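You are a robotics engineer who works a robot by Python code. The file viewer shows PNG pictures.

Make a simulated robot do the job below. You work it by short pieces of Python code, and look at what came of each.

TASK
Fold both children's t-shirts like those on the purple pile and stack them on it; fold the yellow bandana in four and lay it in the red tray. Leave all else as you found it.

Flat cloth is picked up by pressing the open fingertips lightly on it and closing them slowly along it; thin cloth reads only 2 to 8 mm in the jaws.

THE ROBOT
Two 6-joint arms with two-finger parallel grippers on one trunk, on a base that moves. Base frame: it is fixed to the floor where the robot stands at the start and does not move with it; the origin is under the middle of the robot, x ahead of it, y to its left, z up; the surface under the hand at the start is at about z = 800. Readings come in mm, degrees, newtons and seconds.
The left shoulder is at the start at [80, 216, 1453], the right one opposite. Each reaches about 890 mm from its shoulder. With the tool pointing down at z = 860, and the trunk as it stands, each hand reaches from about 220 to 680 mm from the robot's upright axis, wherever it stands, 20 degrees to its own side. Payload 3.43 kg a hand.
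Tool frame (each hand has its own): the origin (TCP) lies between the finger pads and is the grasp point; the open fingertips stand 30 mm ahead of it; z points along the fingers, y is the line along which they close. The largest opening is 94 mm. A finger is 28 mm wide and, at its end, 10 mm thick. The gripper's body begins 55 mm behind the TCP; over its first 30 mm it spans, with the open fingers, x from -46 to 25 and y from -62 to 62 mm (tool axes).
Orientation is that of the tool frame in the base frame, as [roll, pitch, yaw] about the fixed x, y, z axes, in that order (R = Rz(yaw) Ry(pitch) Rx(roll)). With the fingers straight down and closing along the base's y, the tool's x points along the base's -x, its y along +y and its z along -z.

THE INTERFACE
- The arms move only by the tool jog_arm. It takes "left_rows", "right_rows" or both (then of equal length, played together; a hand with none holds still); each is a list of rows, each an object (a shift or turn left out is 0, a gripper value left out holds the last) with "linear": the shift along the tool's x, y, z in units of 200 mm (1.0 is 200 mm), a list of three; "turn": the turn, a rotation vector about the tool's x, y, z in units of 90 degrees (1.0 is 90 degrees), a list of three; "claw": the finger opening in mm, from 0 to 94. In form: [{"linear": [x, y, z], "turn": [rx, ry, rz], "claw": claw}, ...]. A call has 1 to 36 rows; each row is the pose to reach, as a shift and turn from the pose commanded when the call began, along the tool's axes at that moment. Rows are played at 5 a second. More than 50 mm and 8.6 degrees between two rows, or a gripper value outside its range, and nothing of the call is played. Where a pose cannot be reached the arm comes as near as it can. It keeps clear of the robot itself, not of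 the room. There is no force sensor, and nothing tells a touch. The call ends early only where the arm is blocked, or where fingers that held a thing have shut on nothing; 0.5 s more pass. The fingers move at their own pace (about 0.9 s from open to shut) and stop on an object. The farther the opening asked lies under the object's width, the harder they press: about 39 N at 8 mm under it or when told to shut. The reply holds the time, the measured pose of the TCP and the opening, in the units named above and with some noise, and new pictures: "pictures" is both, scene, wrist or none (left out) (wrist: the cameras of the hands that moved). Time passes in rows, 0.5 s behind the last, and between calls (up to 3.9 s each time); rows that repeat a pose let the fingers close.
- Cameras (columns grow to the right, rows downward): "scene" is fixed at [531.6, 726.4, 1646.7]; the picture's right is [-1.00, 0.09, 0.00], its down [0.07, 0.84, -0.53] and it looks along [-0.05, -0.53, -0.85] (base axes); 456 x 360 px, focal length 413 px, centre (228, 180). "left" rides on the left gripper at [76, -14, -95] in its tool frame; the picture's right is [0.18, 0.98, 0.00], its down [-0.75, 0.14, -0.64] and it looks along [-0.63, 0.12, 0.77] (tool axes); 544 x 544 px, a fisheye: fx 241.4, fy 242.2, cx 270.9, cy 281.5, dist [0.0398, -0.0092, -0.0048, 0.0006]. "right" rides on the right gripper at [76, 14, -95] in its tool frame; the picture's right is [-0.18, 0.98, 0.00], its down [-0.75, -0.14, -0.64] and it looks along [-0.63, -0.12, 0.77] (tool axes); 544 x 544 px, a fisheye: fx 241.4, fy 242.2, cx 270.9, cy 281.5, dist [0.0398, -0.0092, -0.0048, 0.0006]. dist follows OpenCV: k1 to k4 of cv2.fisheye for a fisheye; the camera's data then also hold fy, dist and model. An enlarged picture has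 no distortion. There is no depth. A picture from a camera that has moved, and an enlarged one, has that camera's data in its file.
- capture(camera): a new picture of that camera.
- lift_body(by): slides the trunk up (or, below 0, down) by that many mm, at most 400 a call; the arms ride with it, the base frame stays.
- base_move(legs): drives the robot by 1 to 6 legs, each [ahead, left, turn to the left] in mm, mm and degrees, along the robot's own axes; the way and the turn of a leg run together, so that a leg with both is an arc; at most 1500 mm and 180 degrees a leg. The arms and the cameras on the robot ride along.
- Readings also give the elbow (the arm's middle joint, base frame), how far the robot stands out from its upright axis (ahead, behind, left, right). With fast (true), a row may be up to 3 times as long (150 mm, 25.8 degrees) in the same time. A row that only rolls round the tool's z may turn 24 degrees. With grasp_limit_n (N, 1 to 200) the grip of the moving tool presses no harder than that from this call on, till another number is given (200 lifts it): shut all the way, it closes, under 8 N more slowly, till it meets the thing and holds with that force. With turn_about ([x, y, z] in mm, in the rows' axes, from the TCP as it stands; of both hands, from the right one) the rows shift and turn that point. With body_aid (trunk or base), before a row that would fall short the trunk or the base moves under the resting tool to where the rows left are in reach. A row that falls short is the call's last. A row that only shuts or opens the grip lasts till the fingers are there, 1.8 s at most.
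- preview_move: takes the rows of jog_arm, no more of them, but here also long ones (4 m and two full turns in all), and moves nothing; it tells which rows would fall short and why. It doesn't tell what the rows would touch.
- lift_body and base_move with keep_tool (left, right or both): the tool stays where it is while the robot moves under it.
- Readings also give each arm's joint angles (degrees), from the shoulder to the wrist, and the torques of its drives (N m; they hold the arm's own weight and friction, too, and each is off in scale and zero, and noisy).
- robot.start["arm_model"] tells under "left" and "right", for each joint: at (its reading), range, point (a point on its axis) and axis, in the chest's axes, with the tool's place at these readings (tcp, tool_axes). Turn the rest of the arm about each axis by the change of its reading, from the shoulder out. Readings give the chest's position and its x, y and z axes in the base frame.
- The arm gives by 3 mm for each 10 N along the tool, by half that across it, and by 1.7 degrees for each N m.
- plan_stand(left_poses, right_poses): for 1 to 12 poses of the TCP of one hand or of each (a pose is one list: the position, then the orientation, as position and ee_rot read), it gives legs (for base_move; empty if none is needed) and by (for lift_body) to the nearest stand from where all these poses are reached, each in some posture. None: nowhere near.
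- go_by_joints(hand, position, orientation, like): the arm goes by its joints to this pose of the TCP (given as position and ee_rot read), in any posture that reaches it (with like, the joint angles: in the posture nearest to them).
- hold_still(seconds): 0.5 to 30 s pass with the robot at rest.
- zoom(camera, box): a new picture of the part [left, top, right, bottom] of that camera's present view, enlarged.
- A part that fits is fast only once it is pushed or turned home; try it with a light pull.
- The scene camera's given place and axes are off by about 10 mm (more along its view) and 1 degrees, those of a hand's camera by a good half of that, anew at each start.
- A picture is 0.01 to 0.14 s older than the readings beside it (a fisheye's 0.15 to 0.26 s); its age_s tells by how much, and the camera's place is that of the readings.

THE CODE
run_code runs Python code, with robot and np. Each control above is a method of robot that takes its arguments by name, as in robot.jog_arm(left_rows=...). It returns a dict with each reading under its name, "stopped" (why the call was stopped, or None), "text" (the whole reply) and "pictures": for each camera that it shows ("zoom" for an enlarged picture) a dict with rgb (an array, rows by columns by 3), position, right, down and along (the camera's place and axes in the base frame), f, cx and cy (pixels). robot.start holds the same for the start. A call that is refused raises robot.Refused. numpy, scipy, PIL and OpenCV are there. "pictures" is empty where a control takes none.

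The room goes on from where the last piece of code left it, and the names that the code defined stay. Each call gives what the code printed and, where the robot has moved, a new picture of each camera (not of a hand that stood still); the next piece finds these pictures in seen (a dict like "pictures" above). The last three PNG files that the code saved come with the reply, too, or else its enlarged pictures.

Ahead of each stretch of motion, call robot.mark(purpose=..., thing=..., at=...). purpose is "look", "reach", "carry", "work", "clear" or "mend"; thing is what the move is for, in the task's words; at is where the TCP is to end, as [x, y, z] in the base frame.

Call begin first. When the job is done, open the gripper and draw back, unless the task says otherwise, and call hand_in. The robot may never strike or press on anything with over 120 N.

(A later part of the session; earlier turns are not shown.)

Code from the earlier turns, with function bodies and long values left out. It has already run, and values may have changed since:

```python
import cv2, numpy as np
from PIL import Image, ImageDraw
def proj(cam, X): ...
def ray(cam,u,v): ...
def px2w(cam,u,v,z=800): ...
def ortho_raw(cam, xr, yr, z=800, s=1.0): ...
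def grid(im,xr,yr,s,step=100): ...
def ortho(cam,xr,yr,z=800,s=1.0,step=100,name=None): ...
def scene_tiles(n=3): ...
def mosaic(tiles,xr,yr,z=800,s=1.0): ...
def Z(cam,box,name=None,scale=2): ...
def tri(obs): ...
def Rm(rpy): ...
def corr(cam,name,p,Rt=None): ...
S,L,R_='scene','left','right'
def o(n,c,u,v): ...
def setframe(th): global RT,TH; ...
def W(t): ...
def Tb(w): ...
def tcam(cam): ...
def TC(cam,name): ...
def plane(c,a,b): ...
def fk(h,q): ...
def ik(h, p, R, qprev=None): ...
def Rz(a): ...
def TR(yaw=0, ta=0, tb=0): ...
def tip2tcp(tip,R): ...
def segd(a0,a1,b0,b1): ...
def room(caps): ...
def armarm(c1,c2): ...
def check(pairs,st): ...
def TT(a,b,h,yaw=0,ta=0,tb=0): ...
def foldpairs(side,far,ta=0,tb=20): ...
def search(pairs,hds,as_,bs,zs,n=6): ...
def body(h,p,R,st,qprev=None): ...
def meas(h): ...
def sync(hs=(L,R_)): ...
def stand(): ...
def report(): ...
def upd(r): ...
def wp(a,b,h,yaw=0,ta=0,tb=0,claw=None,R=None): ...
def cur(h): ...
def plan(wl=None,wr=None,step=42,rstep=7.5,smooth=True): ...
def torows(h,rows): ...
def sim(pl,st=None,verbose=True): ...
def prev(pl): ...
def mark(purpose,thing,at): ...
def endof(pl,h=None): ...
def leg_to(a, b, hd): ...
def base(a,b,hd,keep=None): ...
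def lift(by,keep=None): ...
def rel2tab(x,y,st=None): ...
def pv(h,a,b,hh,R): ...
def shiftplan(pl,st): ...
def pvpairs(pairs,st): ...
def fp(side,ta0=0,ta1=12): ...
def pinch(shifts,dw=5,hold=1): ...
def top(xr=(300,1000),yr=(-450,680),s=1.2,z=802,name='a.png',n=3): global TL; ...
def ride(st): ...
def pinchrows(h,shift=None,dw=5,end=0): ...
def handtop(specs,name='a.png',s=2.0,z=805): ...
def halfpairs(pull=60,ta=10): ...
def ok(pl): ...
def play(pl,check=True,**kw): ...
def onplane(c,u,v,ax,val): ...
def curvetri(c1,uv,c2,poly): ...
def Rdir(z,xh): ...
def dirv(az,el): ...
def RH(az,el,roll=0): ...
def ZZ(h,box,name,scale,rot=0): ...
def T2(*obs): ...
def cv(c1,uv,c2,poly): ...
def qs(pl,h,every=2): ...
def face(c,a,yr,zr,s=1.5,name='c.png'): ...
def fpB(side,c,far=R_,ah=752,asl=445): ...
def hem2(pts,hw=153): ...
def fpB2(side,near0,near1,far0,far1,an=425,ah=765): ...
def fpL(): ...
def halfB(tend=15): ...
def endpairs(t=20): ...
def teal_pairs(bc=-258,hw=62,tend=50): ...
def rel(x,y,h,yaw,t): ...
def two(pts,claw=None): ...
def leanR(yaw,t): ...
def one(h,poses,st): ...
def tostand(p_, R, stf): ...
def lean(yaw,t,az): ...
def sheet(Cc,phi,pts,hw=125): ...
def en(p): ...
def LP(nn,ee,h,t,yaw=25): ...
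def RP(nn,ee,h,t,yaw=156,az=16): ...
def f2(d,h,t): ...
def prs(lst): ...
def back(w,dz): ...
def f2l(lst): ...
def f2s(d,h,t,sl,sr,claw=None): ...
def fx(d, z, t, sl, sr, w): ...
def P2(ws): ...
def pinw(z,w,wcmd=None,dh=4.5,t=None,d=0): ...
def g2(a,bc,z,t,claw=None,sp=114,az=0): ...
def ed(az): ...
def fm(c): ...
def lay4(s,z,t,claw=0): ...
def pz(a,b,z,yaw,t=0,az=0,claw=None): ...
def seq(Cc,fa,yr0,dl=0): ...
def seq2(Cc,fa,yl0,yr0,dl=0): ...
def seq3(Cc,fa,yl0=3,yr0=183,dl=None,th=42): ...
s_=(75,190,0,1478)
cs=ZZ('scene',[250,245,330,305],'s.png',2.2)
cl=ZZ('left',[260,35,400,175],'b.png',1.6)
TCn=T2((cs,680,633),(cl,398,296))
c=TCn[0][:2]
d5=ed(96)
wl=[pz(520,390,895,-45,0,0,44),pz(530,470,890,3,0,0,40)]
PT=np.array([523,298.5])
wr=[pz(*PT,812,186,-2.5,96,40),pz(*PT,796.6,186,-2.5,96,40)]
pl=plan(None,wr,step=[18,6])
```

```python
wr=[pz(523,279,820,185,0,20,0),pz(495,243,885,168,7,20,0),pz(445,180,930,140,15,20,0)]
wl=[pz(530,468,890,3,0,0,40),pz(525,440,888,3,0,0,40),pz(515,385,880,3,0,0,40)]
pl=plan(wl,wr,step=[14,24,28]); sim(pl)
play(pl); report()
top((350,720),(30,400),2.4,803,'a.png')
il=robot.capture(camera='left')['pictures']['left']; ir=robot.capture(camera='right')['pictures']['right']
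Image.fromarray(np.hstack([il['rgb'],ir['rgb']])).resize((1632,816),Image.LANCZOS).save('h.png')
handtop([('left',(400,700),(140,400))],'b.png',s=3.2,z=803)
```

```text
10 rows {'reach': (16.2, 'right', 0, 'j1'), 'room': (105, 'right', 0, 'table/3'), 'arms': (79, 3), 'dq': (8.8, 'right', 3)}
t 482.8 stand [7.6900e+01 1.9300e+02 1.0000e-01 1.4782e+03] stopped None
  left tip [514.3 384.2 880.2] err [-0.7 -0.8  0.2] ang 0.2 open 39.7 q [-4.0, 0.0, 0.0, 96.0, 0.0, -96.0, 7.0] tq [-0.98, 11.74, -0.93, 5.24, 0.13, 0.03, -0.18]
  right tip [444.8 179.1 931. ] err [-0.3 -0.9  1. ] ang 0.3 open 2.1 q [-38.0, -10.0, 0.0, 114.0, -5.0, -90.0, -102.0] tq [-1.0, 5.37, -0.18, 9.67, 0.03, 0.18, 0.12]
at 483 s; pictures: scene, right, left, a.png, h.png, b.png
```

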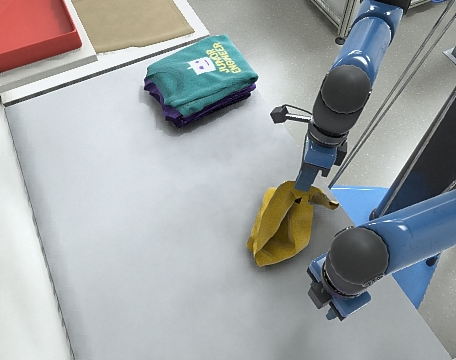

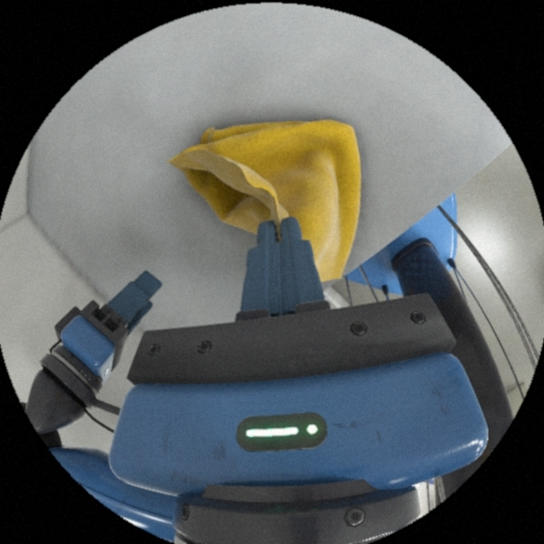

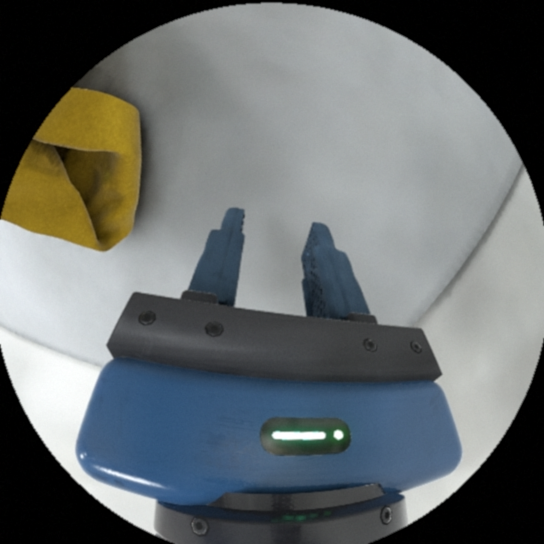

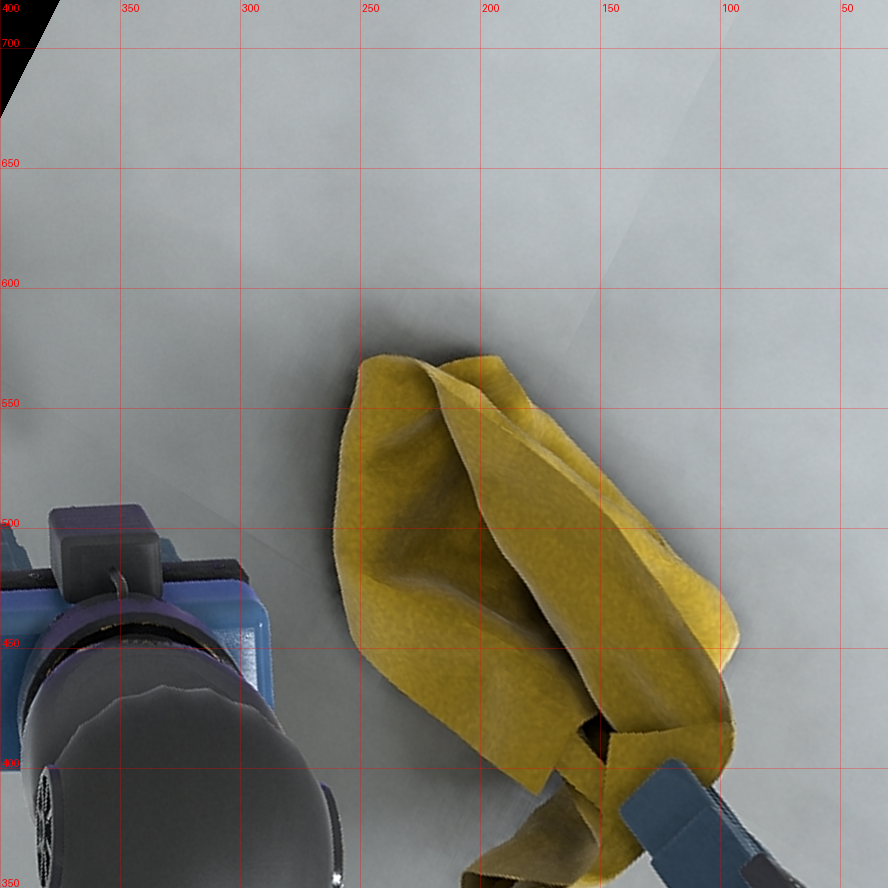

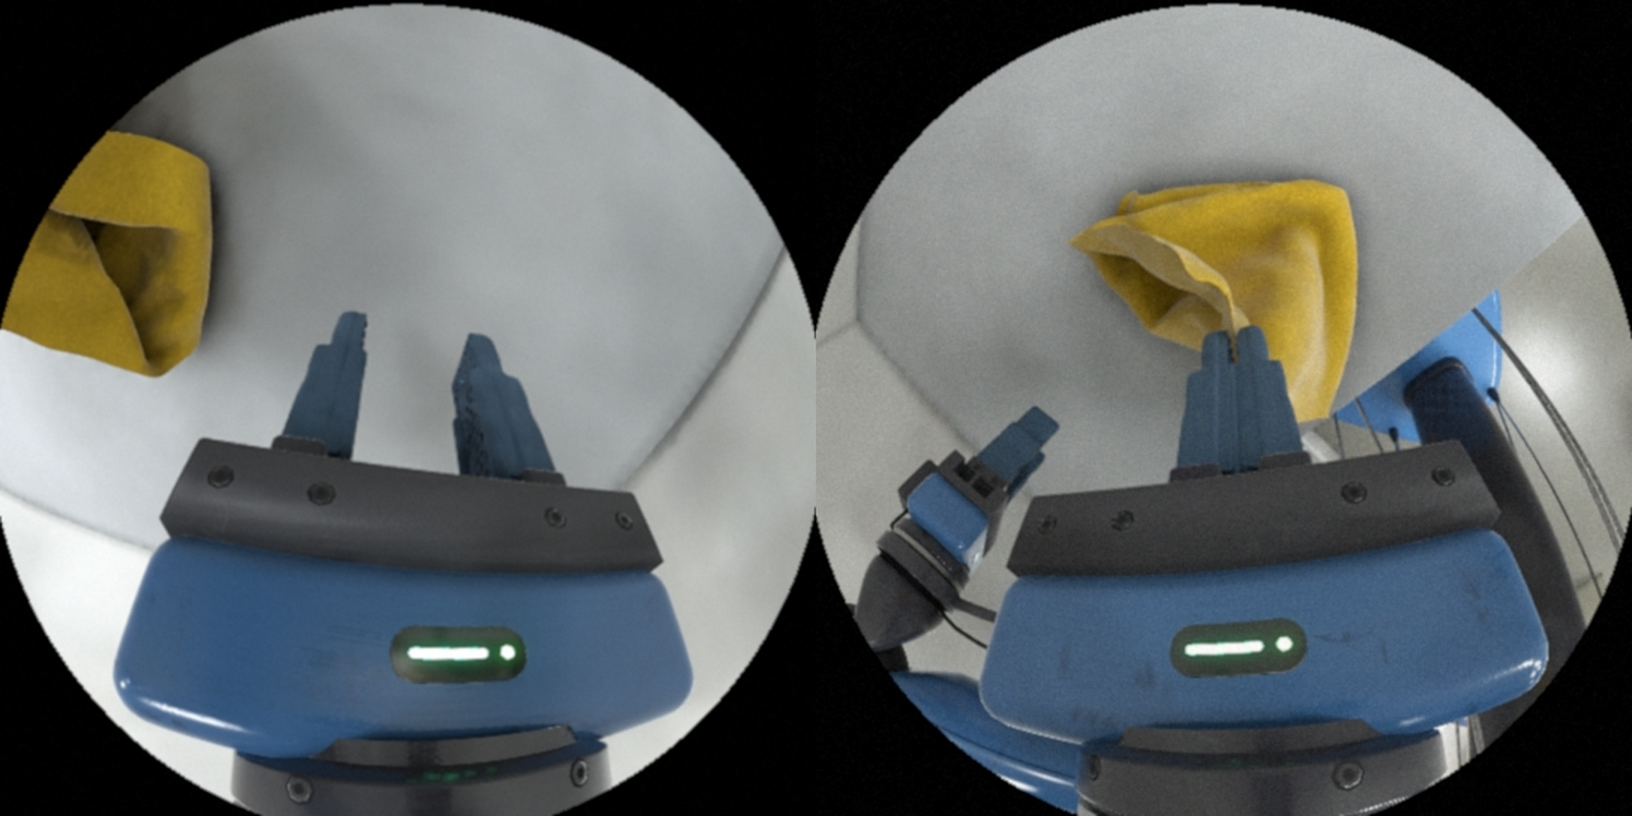

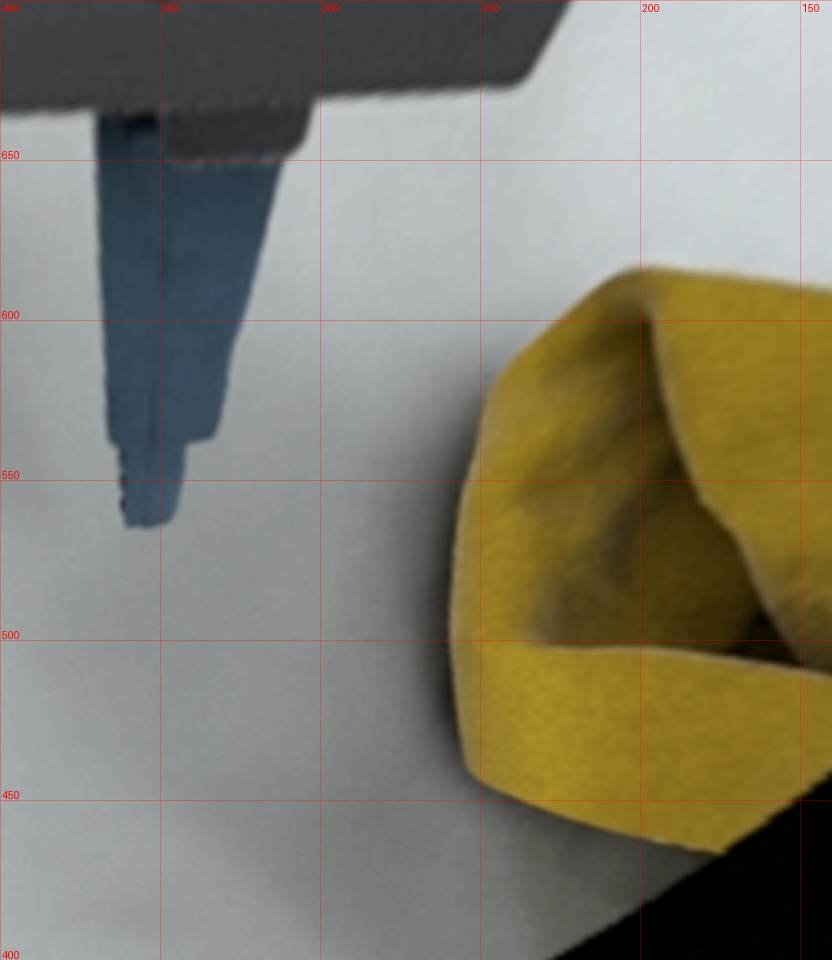

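```python
cs=ZZ('scene',[235,165,350,275],'s.png',2.6)
cr=ZZ('right',[160,105,380,300],'c.png',2.0)
cl=ZZ('left',[0,70,170,270],'b.png',1.6)
```

```text
at 483 s; pictures: s.png, c.png, b.png
```

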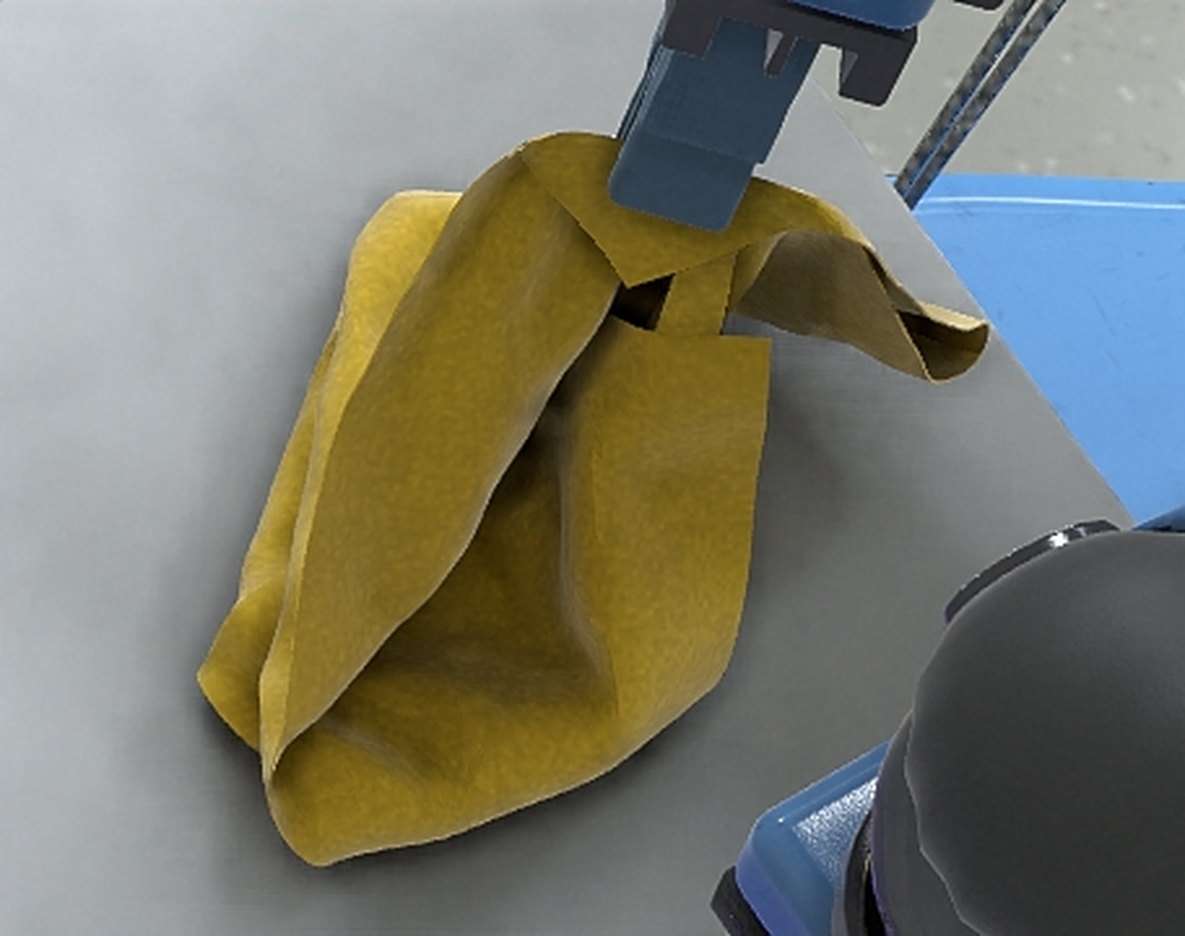

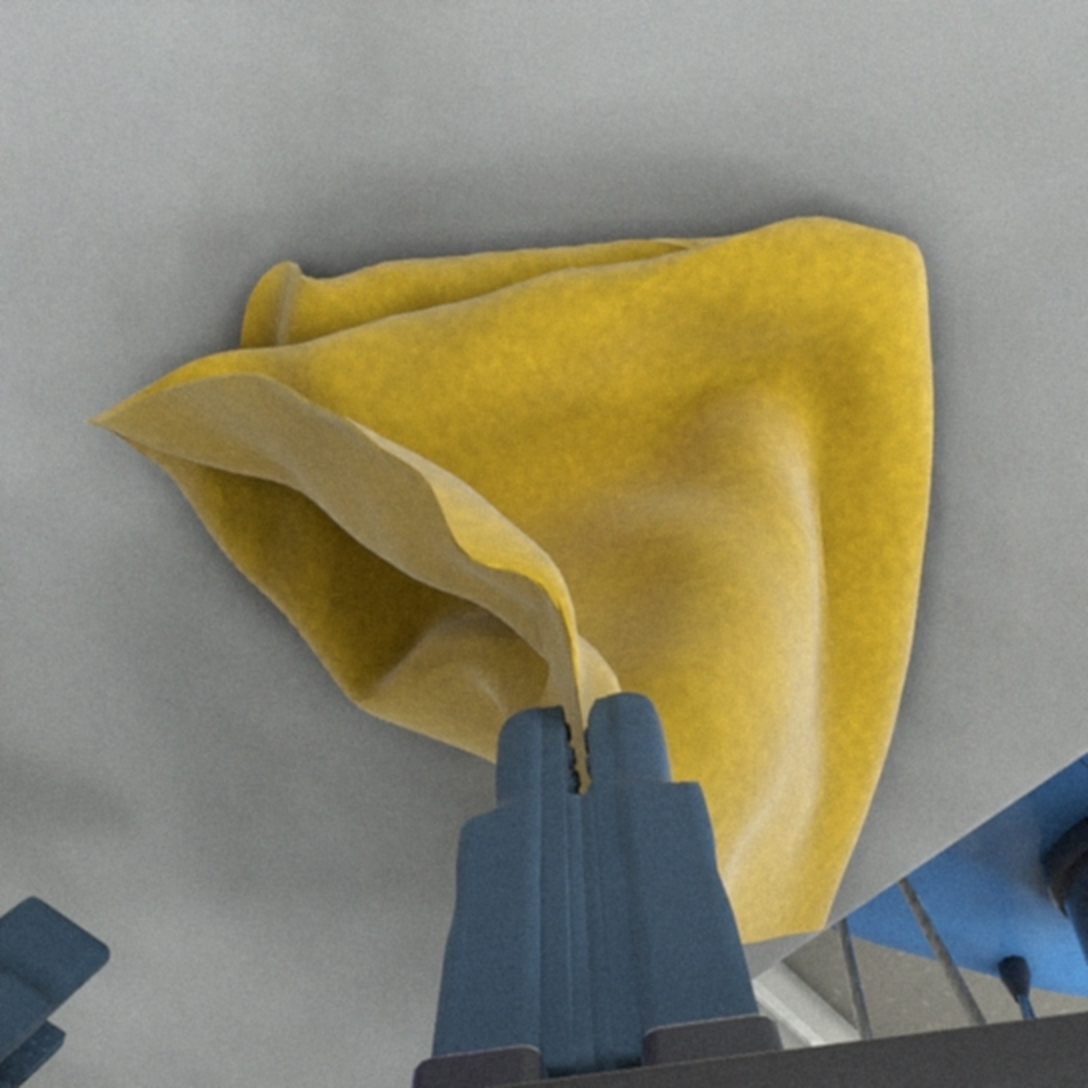

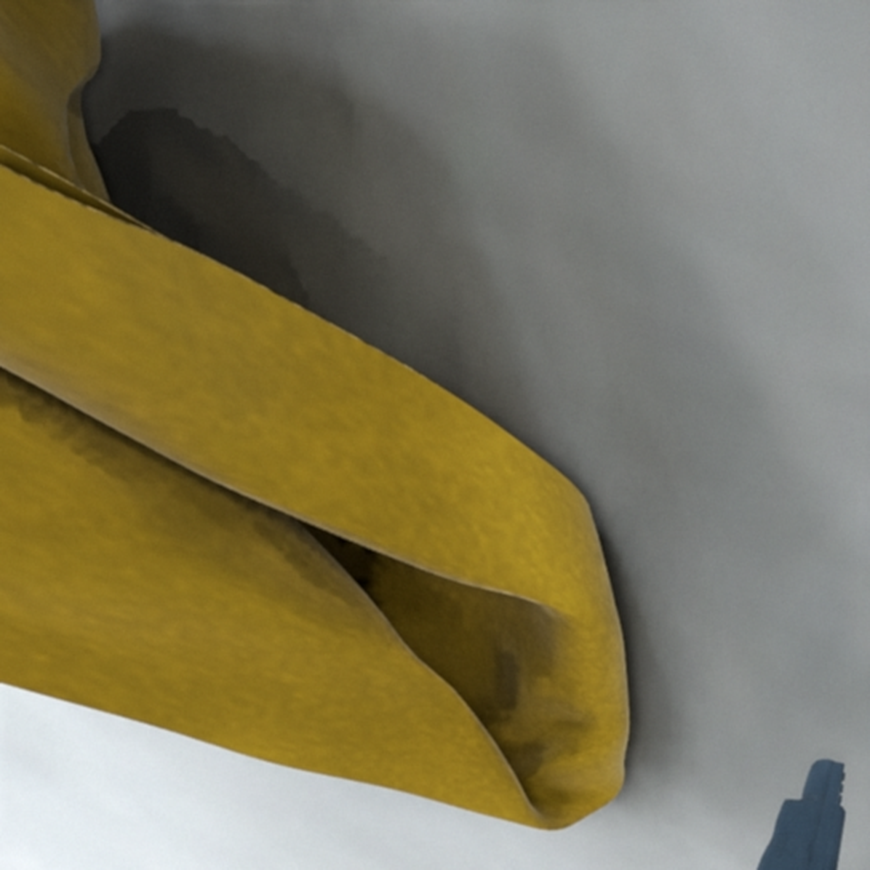

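```python
wr=[pz(470,205,1030,135,24,25,0),pz(520,250,1170,130,38,30,0)]
wl=[pz(505,420,885,-20,0,0,40),pz(480,460,890,-60,0,0,40)]
pl=plan(wl,wr,step=[30,30]); sim(pl)
mark('mend','yellow bandana',endof(pl,R_))
play(pl); report()
il=robot.capture(camera='left')['pictures']['left']; ir=robot.capture(camera='right')['pictures']['right']
Image.fromarray(np.hstack([il['rgb'],ir['rgb']])).resize((1632,816),Image.LANCZOS).save('h.png')
cs=ZZ('scene',[210,130,380,290],'s.png',2.6)
```

```text
10 rows {'reach': (10.0, 'right', 9, 'j6'), 'room': (96, 'left', 9, 'left wall/5'), 'arms': (127, 1), 'dq': (7.9, 'left', 5)}
t 485.8 stand [7.6800e+01 1.9290e+02 1.0000e-01 1.4782e+03] stopped None
  left tip [479.6 459.1 890.8] err [-0.4 -1.   0.8] ang 0.2 open 39.7 q [9.0, -5.0, 0.0, 104.0, -0.0, -99.0, -69.0] tq [-2.22, 10.29, -0.79, 5.15, -0.09, 0.11, -0.12]
  right tip [ 519.7  248.8 1170.8] err [-0.3 -1.2  0.8] ang 0.1 open 2.1 q [-40.0, 8.0, 0.0, 135.0, -6.0, -105.0, -94.0] tq [-0.08, 10.01, -0.17, 7.48, 0.09, 1.04, 0.12]
at 489 s; pictures: scene, right, left, h.png, s.png
```

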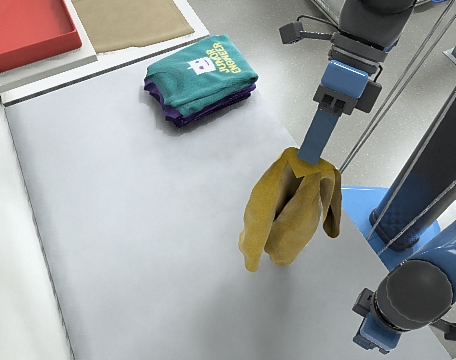

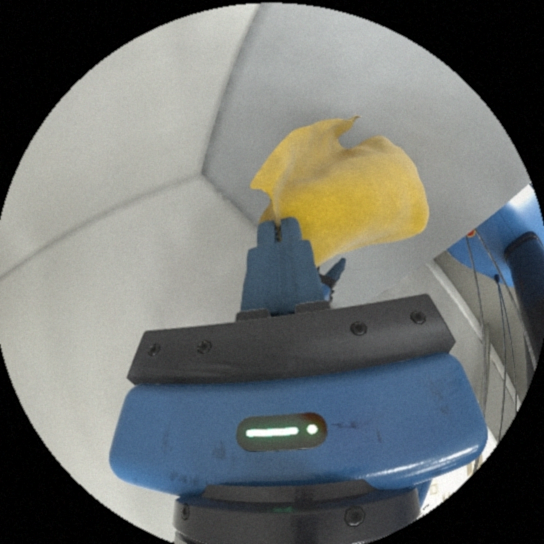

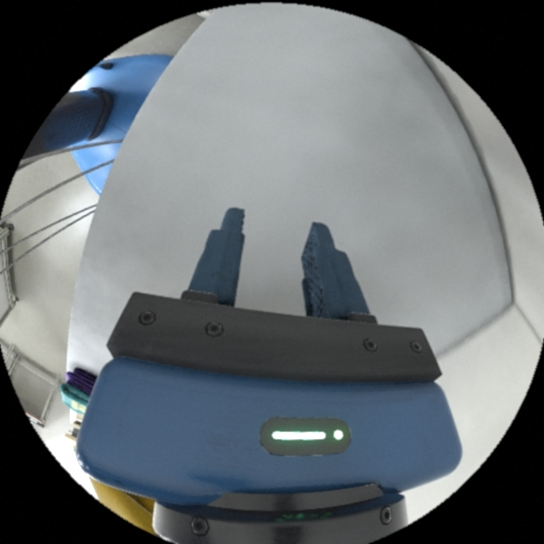

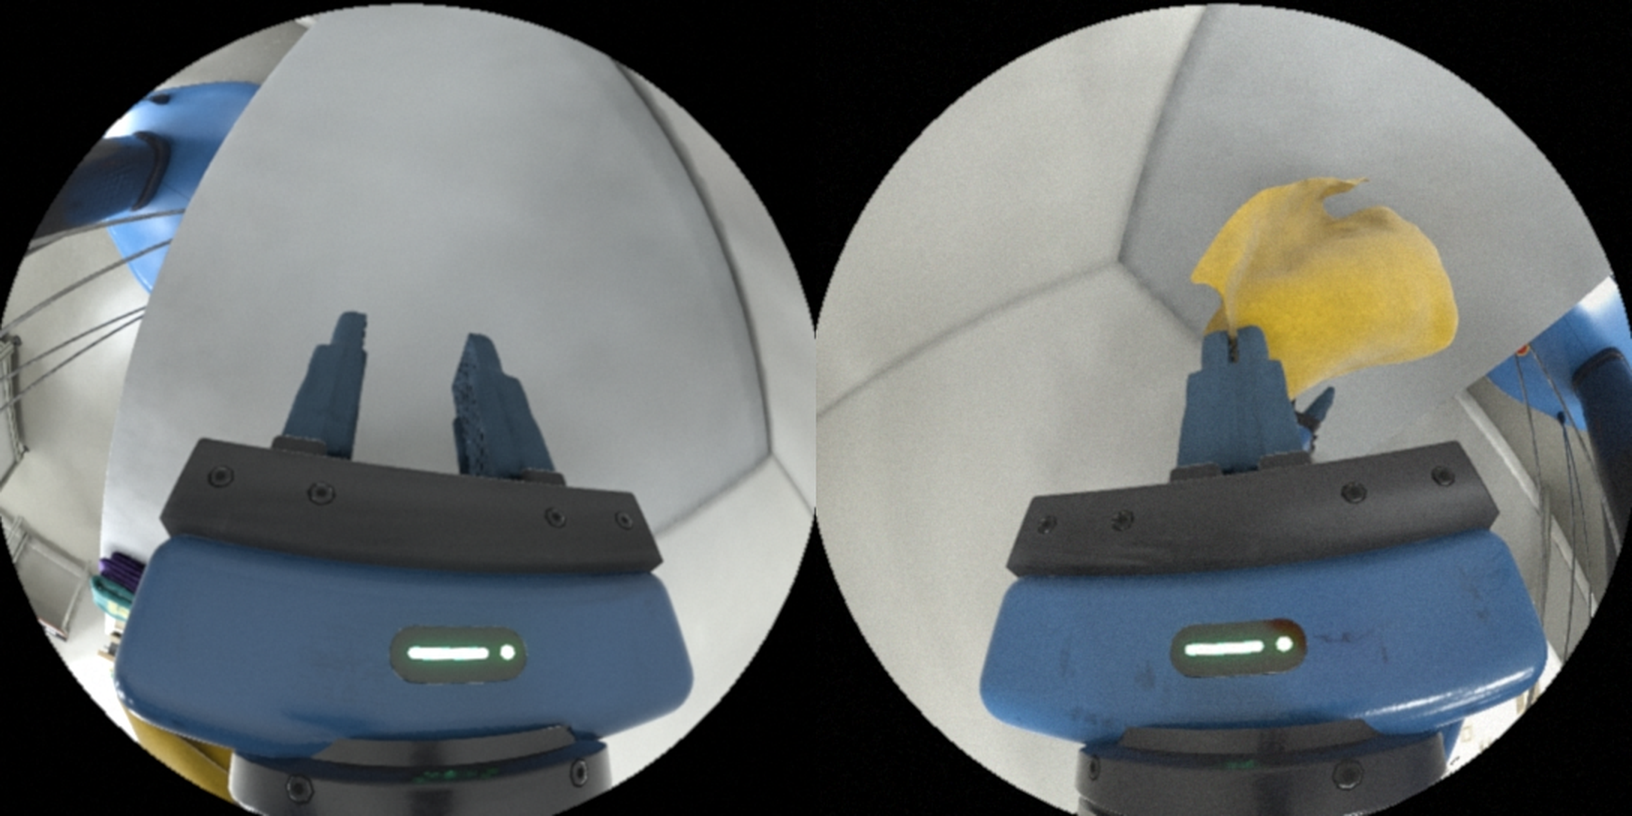

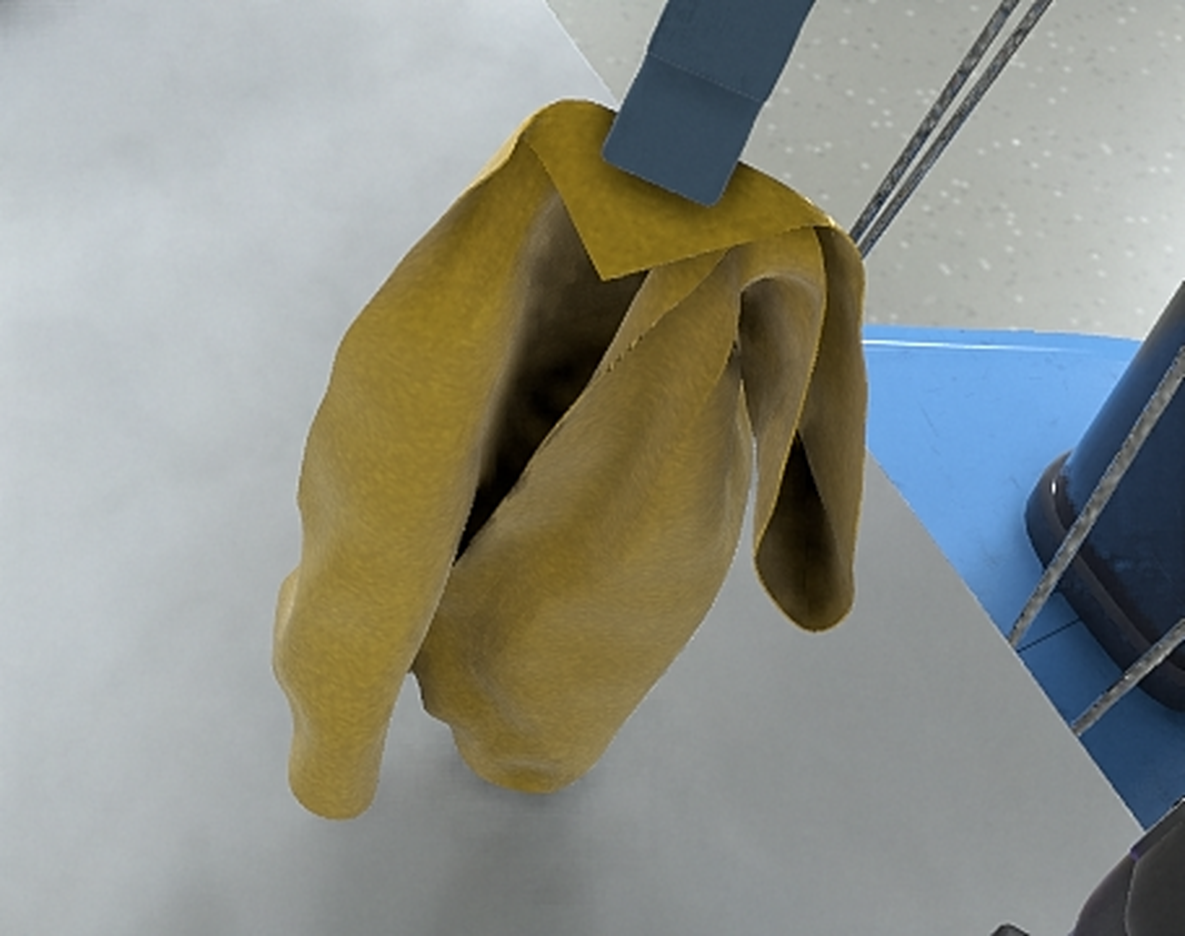

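```python
cr=ZZ('right',[235,100,440,280],'c.png',2.2)
cs=ZZ('scene',[230,140,350,280],'s.png',2.8)
for n,uv in dict(Ubot=(810,630),left=(335,818),mid=(530,792),l2=(275,640)).items(): pass
print(cs['position'],cr['position'])
```

```text
[ 758.85269435  483.49663304 1639.1291037 ] [ 493.66285051  143.17185161 1276.89192505]
at 490 s; pictures: c.png, s.png
```

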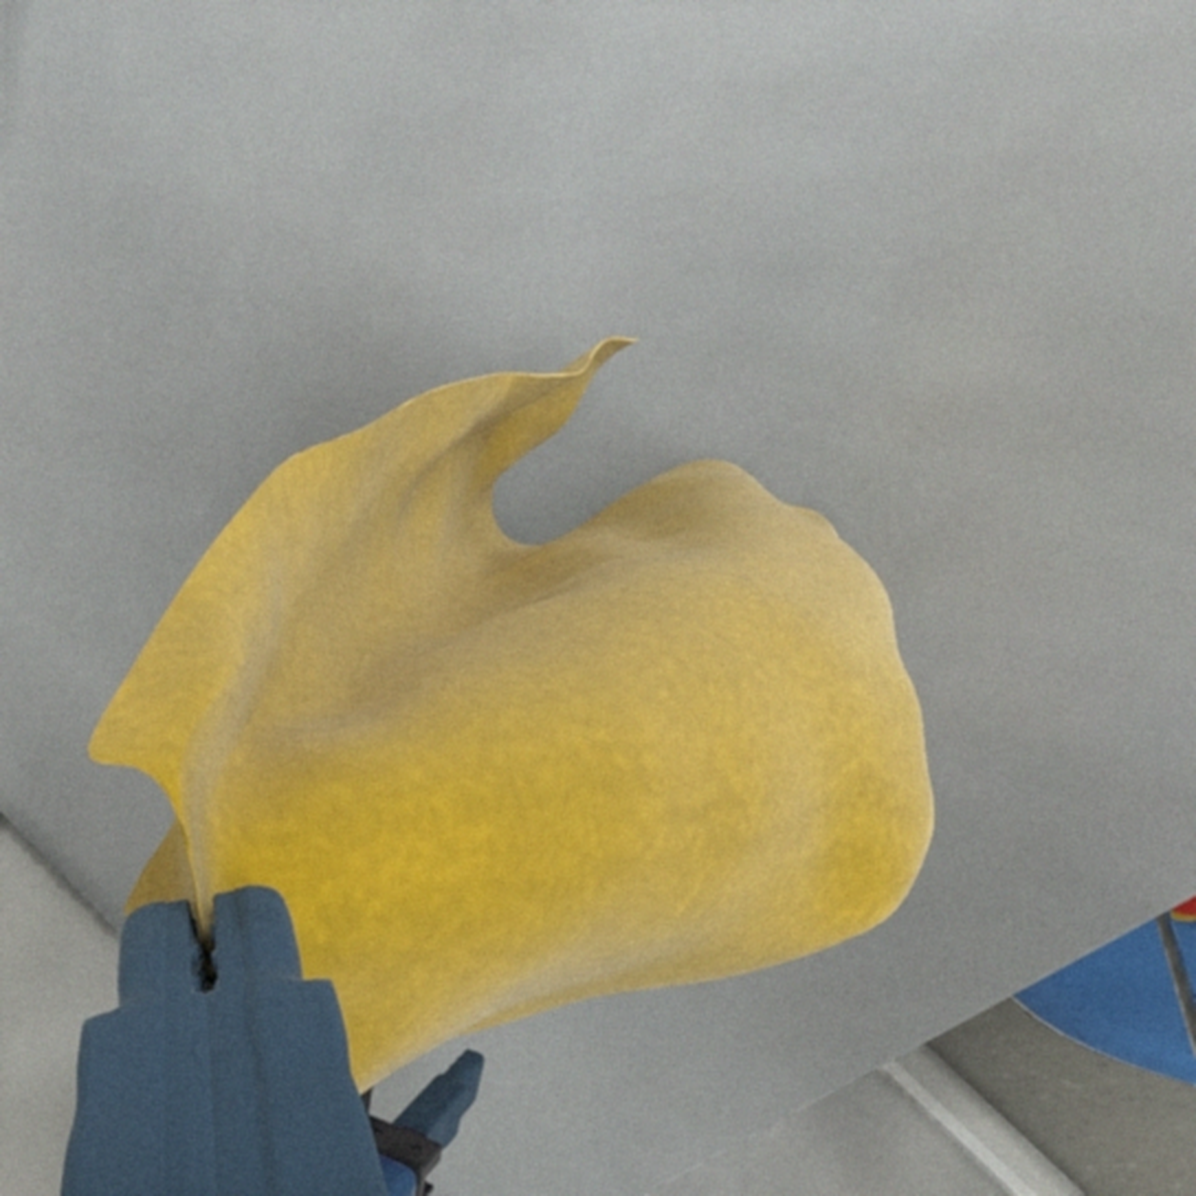

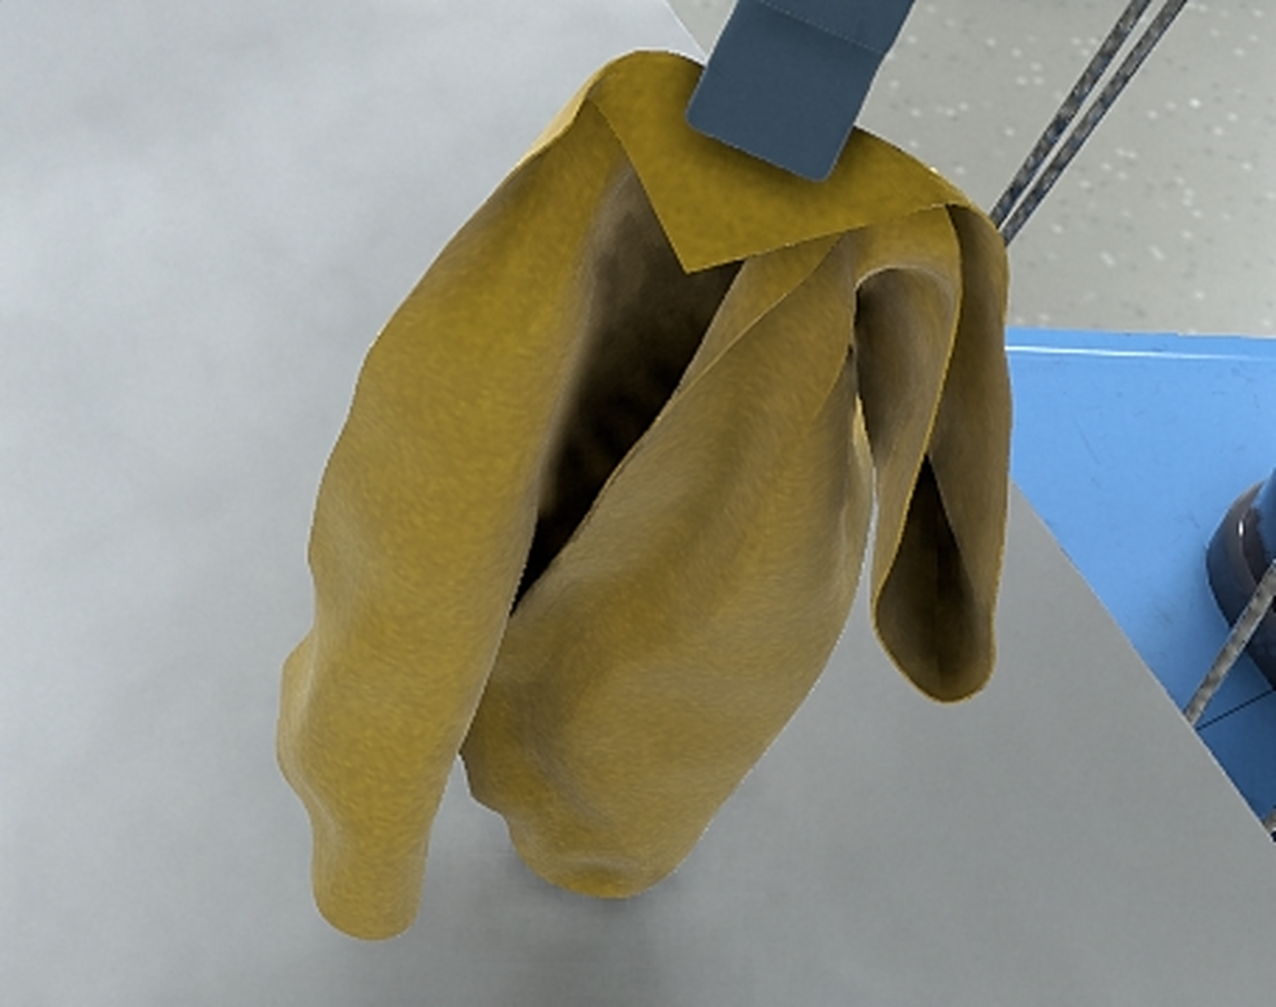

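```python
pol=[(590,100),(520,165),(370,345),(325,460),(308,555),(312,630),(283,665),(278,755),(312,825),(313,900),(335,930),(375,940),(418,915),(432,820),(465,740)]
for uv in[(637,340),(605,340),(570,372),(500,375),(410,398),(290,460),(90,745),(492,490)]: print(uv,cv(cr,uv,cs,pol))
pol2=[(460,750),(470,800),(510,825),(520,860),(590,895),(660,885),(720,800),(840,630),(872,500)]
for uv in[(715,460),(820,515),(890,610),(932,810),(870,930)]: print('mid',uv,cv(cr,uv,cs,pol2))
pol3=[(875,600),(900,670),(945,702),(990,680),(1005,500),(1010,260)]
for uv in[(890,610),(932,810),(870,930),(700,985),(500,1020)]: print('U',uv,cv(cr,uv,cs,pol3))
```

```text
(637, 340) (array([ 564.6,  184.9, 1019.6]), np.float64(0.0))
(605, 340) (array([577.6, 192.4, 994.7]), np.float64(0.0))
(570, 372) (array([588.4, 205.8, 969. ]), np.float64(0.0))
(500, 375) (array([ 584.8,  203.5, 1021.7]), np.float64(0.5))
(410, 398) (array([ 591.8,  212.5, 1041.4]), np.float64(1.4))
(290, 460) (array([ 598.5,  225.7, 1068.6]), np.float64(0.1))
(90, 745) (array([ 556.5,  230.4, 1171.7]), np.float64(0.0))
(492, 490) (array([611.9, 257.7, 895.2]), np.float64(0.0))
mid (715, 460) (array([556.5, 225.1, 863.4]), np.float64(8.5))
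mid (820, 515) (array([531.5, 225.9, 785.4]), np.float64(0.1))
mid (890, 610) (array([486.2, 246.9, 710.4]), np.float64(0.1))
mid (932, 810) (array([433.7, 242.9, 891.1]), np.float64(0.1))
mid (870, 930) (array([437. , 251.5, 958. ]), np.float64(10.2))
U (890, 610) (array([463.6, 234.7, 898.5]), np.float64(33.4))
U (932, 810) (array([429.5, 247.6, 877.1]), np.float64(2.1))
U (870, 930) (array([412.8, 280.4, 888.5]), np.float64(0.1))
U (700, 985) (array([444.7, 296.2, 966.8]), np.float64(0.0))
U (500, 1020) (array([ 480.6,  320.4, 1018.8]), np.float64(0.0))
at 490 s; pictures: none, as the robot has not moved
```

```python
wr=[pz(540,310,1080,138,28,40,0),pz(535,280,1020,142,24,45,0),pz(520,190,940,148,18,55,0),pz(500,70,860,152,14,65,0)]
wl=[pz(480,460,890,-60,0,0,40),pz(485,465,890,-60,0,0,40),pz(500,465,895,-50,0,0,40),pz(520,450,900,-40,0,0,40)]
pl=plan(wl,wr,step=[30,22,26,26]); sim(pl)
mark('mend','yellow bandana',endof(pl,R_))
play(pl); report()
top((350,720),(0,400),2.4,805,'a.png')
il=robot.capture(camera='left')['pictures']['left']; ir=robot.capture(camera='right')['pictures']['right']
Image.fromarray(np.hstack([il['rgb'],ir['rgb']])).resize((1632,816),Image.LANCZOS).save('h.png')
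cs=ZZ('scene',[210,160,350,300],'s.png',2.6)
```

```text
19 rows {'reach': (12.8, 'right', 0, 'j6'), 'room': (91, 'left', 7, 'left wall/5'), 'arms': (93, 4), 'dq': (6.1, 'right', 1)}
t 494.3 stand [7.6600e+01 1.9230e+02 1.0000e-01 1.4782e+03] stopped None
  left tip [519.9 449.2 900.5] err [-0.1 -1.   0.5] ang 0.4 open 39.7 q [6.0, 2.0, 0.0, 98.0, -0.0, -100.0, -46.0] tq [-1.43, 12.38, -1.1, 5.48, 0.06, 0.07, -0.12]
  right tip [498.7  68.4 859.9] err [-1.4 -1.6 -0.1] ang 0.3 open 2.1 q [-7.0, -6.0, 0.0, 98.0, 12.0, -84.0, -145.0] tq [-0.81, 7.28, -0.04, 9.25, 0.29, -0.02, 0.22]
at 495 s; pictures: scene, right, left, a.png, h.png, s.png
```

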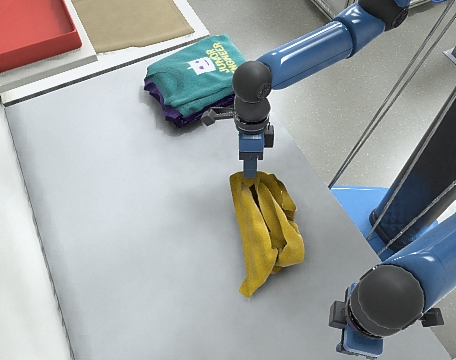

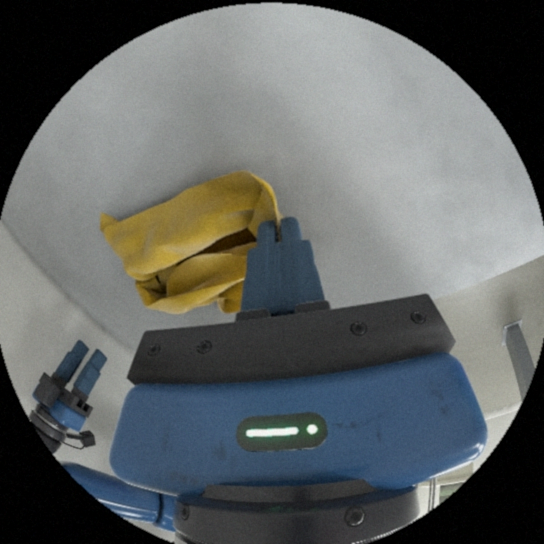

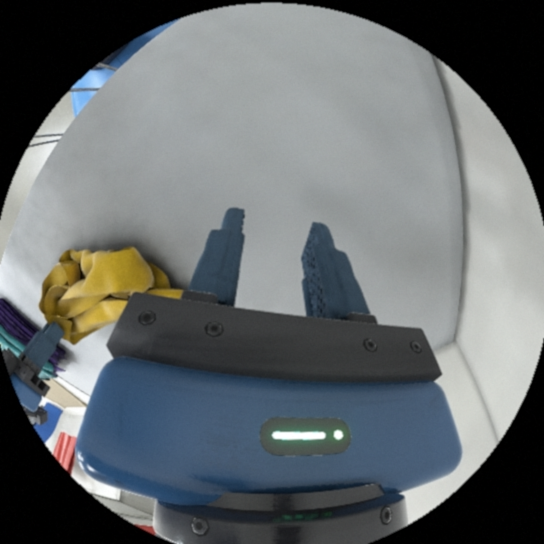

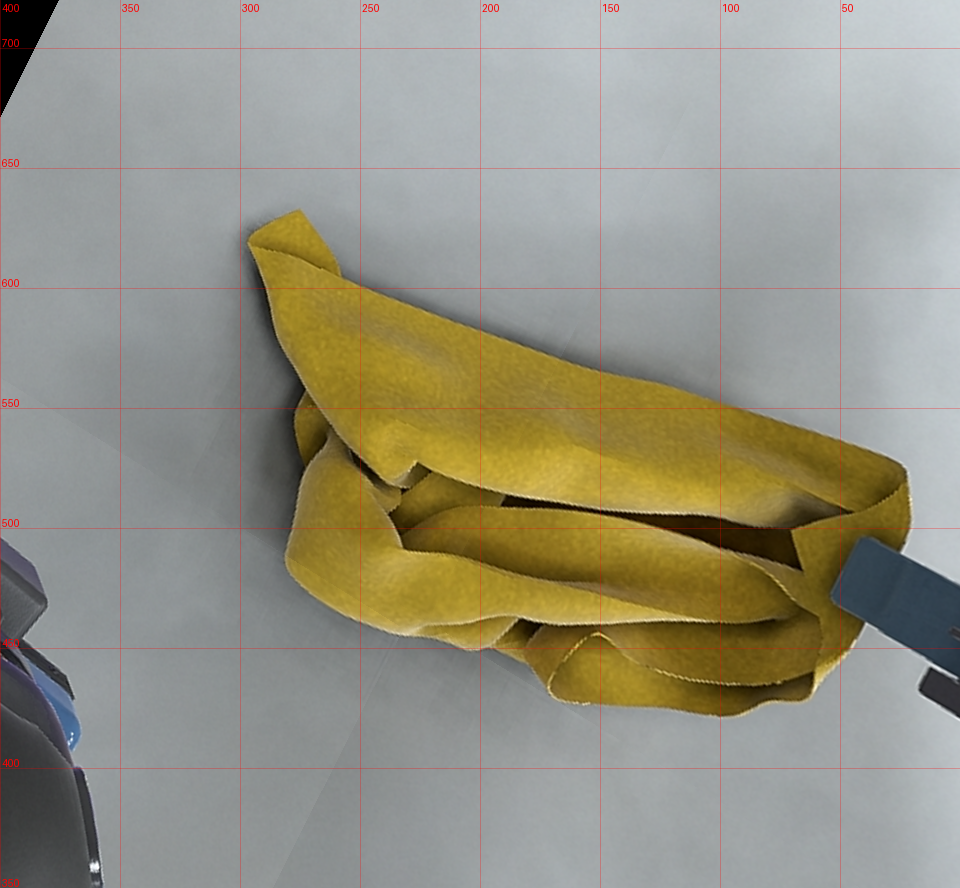

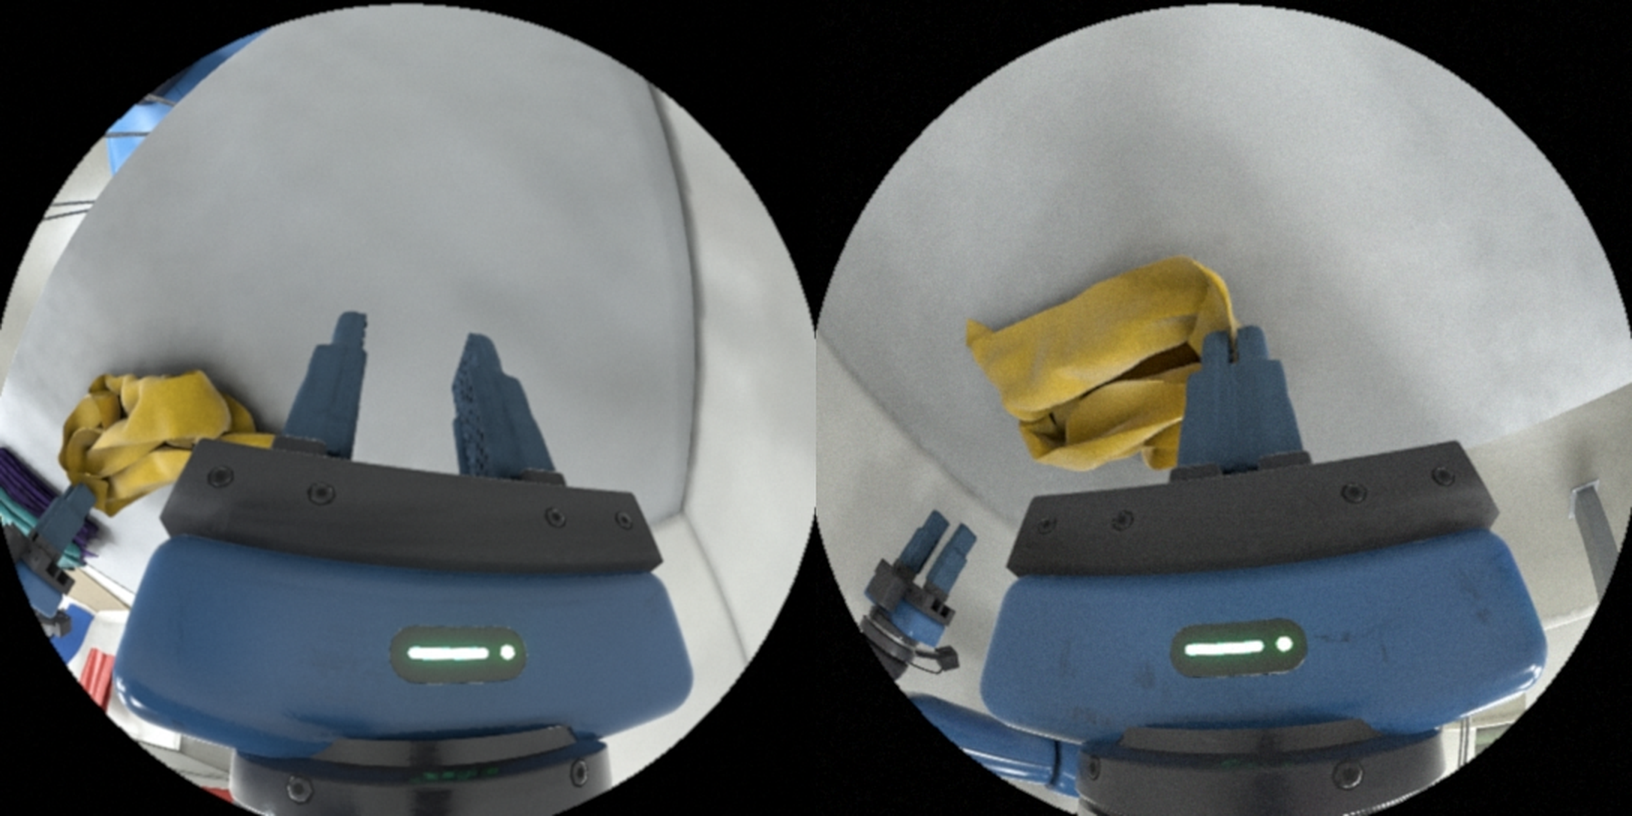

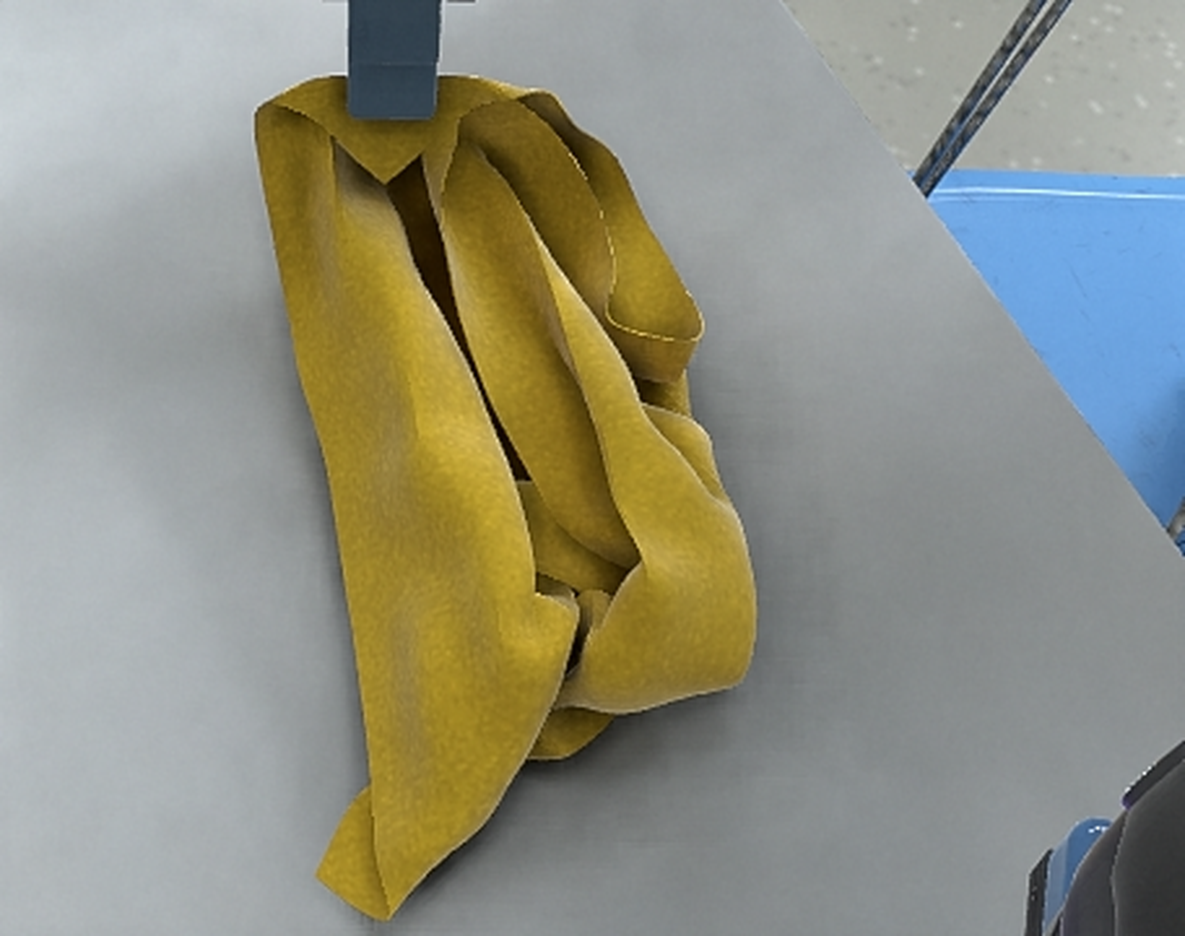

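```python
PB=np.array([601.,271.]); d6=ed(45)
wl=[pz(570,340,880,-43,0,45,40),pz(*PB,835,-45,-2,45,40)]
wr=[pz(499,66,848,152,14,65,0),pz(497,60,828,152,14,65,0)]
pl=plan(wl,wr,step=[32,24]); sim(pl)
mark('mend','yellow bandana',[*PB,800])
play(pl); report()
handtop([('left',(520,680),(190,350))],'a.png',s=5,z=804)
cl=ZZ('left',[150,130,400,340],'b.png',1.6)
```

```text
8 rows {'reach': (16.0, 'left', 0, 'j6'), 'room': (121, 'right', 7, 'table/3'), 'arms': (139, 7), 'dq': (6.5, 'left', 7)}
t 496.8 stand [7.6300e+01 1.9260e+02 1.0000e-01 1.4782e+03] stopped None
  left tip [600.2 269.7 835.9] err [-0.8 -1.5  0.9] ang 0.4 open 39.7 q [-17.0, 20.0, 0.0, 62.0, 2.0, -83.0, -29.0] tq [-1.03, 19.68, -0.87, 5.51, 0.11, 0.01, -0.17]
  right tip [496.   59.4 828.1] err [-1.  -0.5  0.1] ang 0.3 open 2.1 q [-6.0, -6.0, 0.0, 92.0, 12.0, -79.0, -148.0] tq [-0.83, 6.65, 0.08, 9.23, 0.25, 0.03, 0.18]
at 497 s; pictures: scene, right, left, a.png, b.png
```

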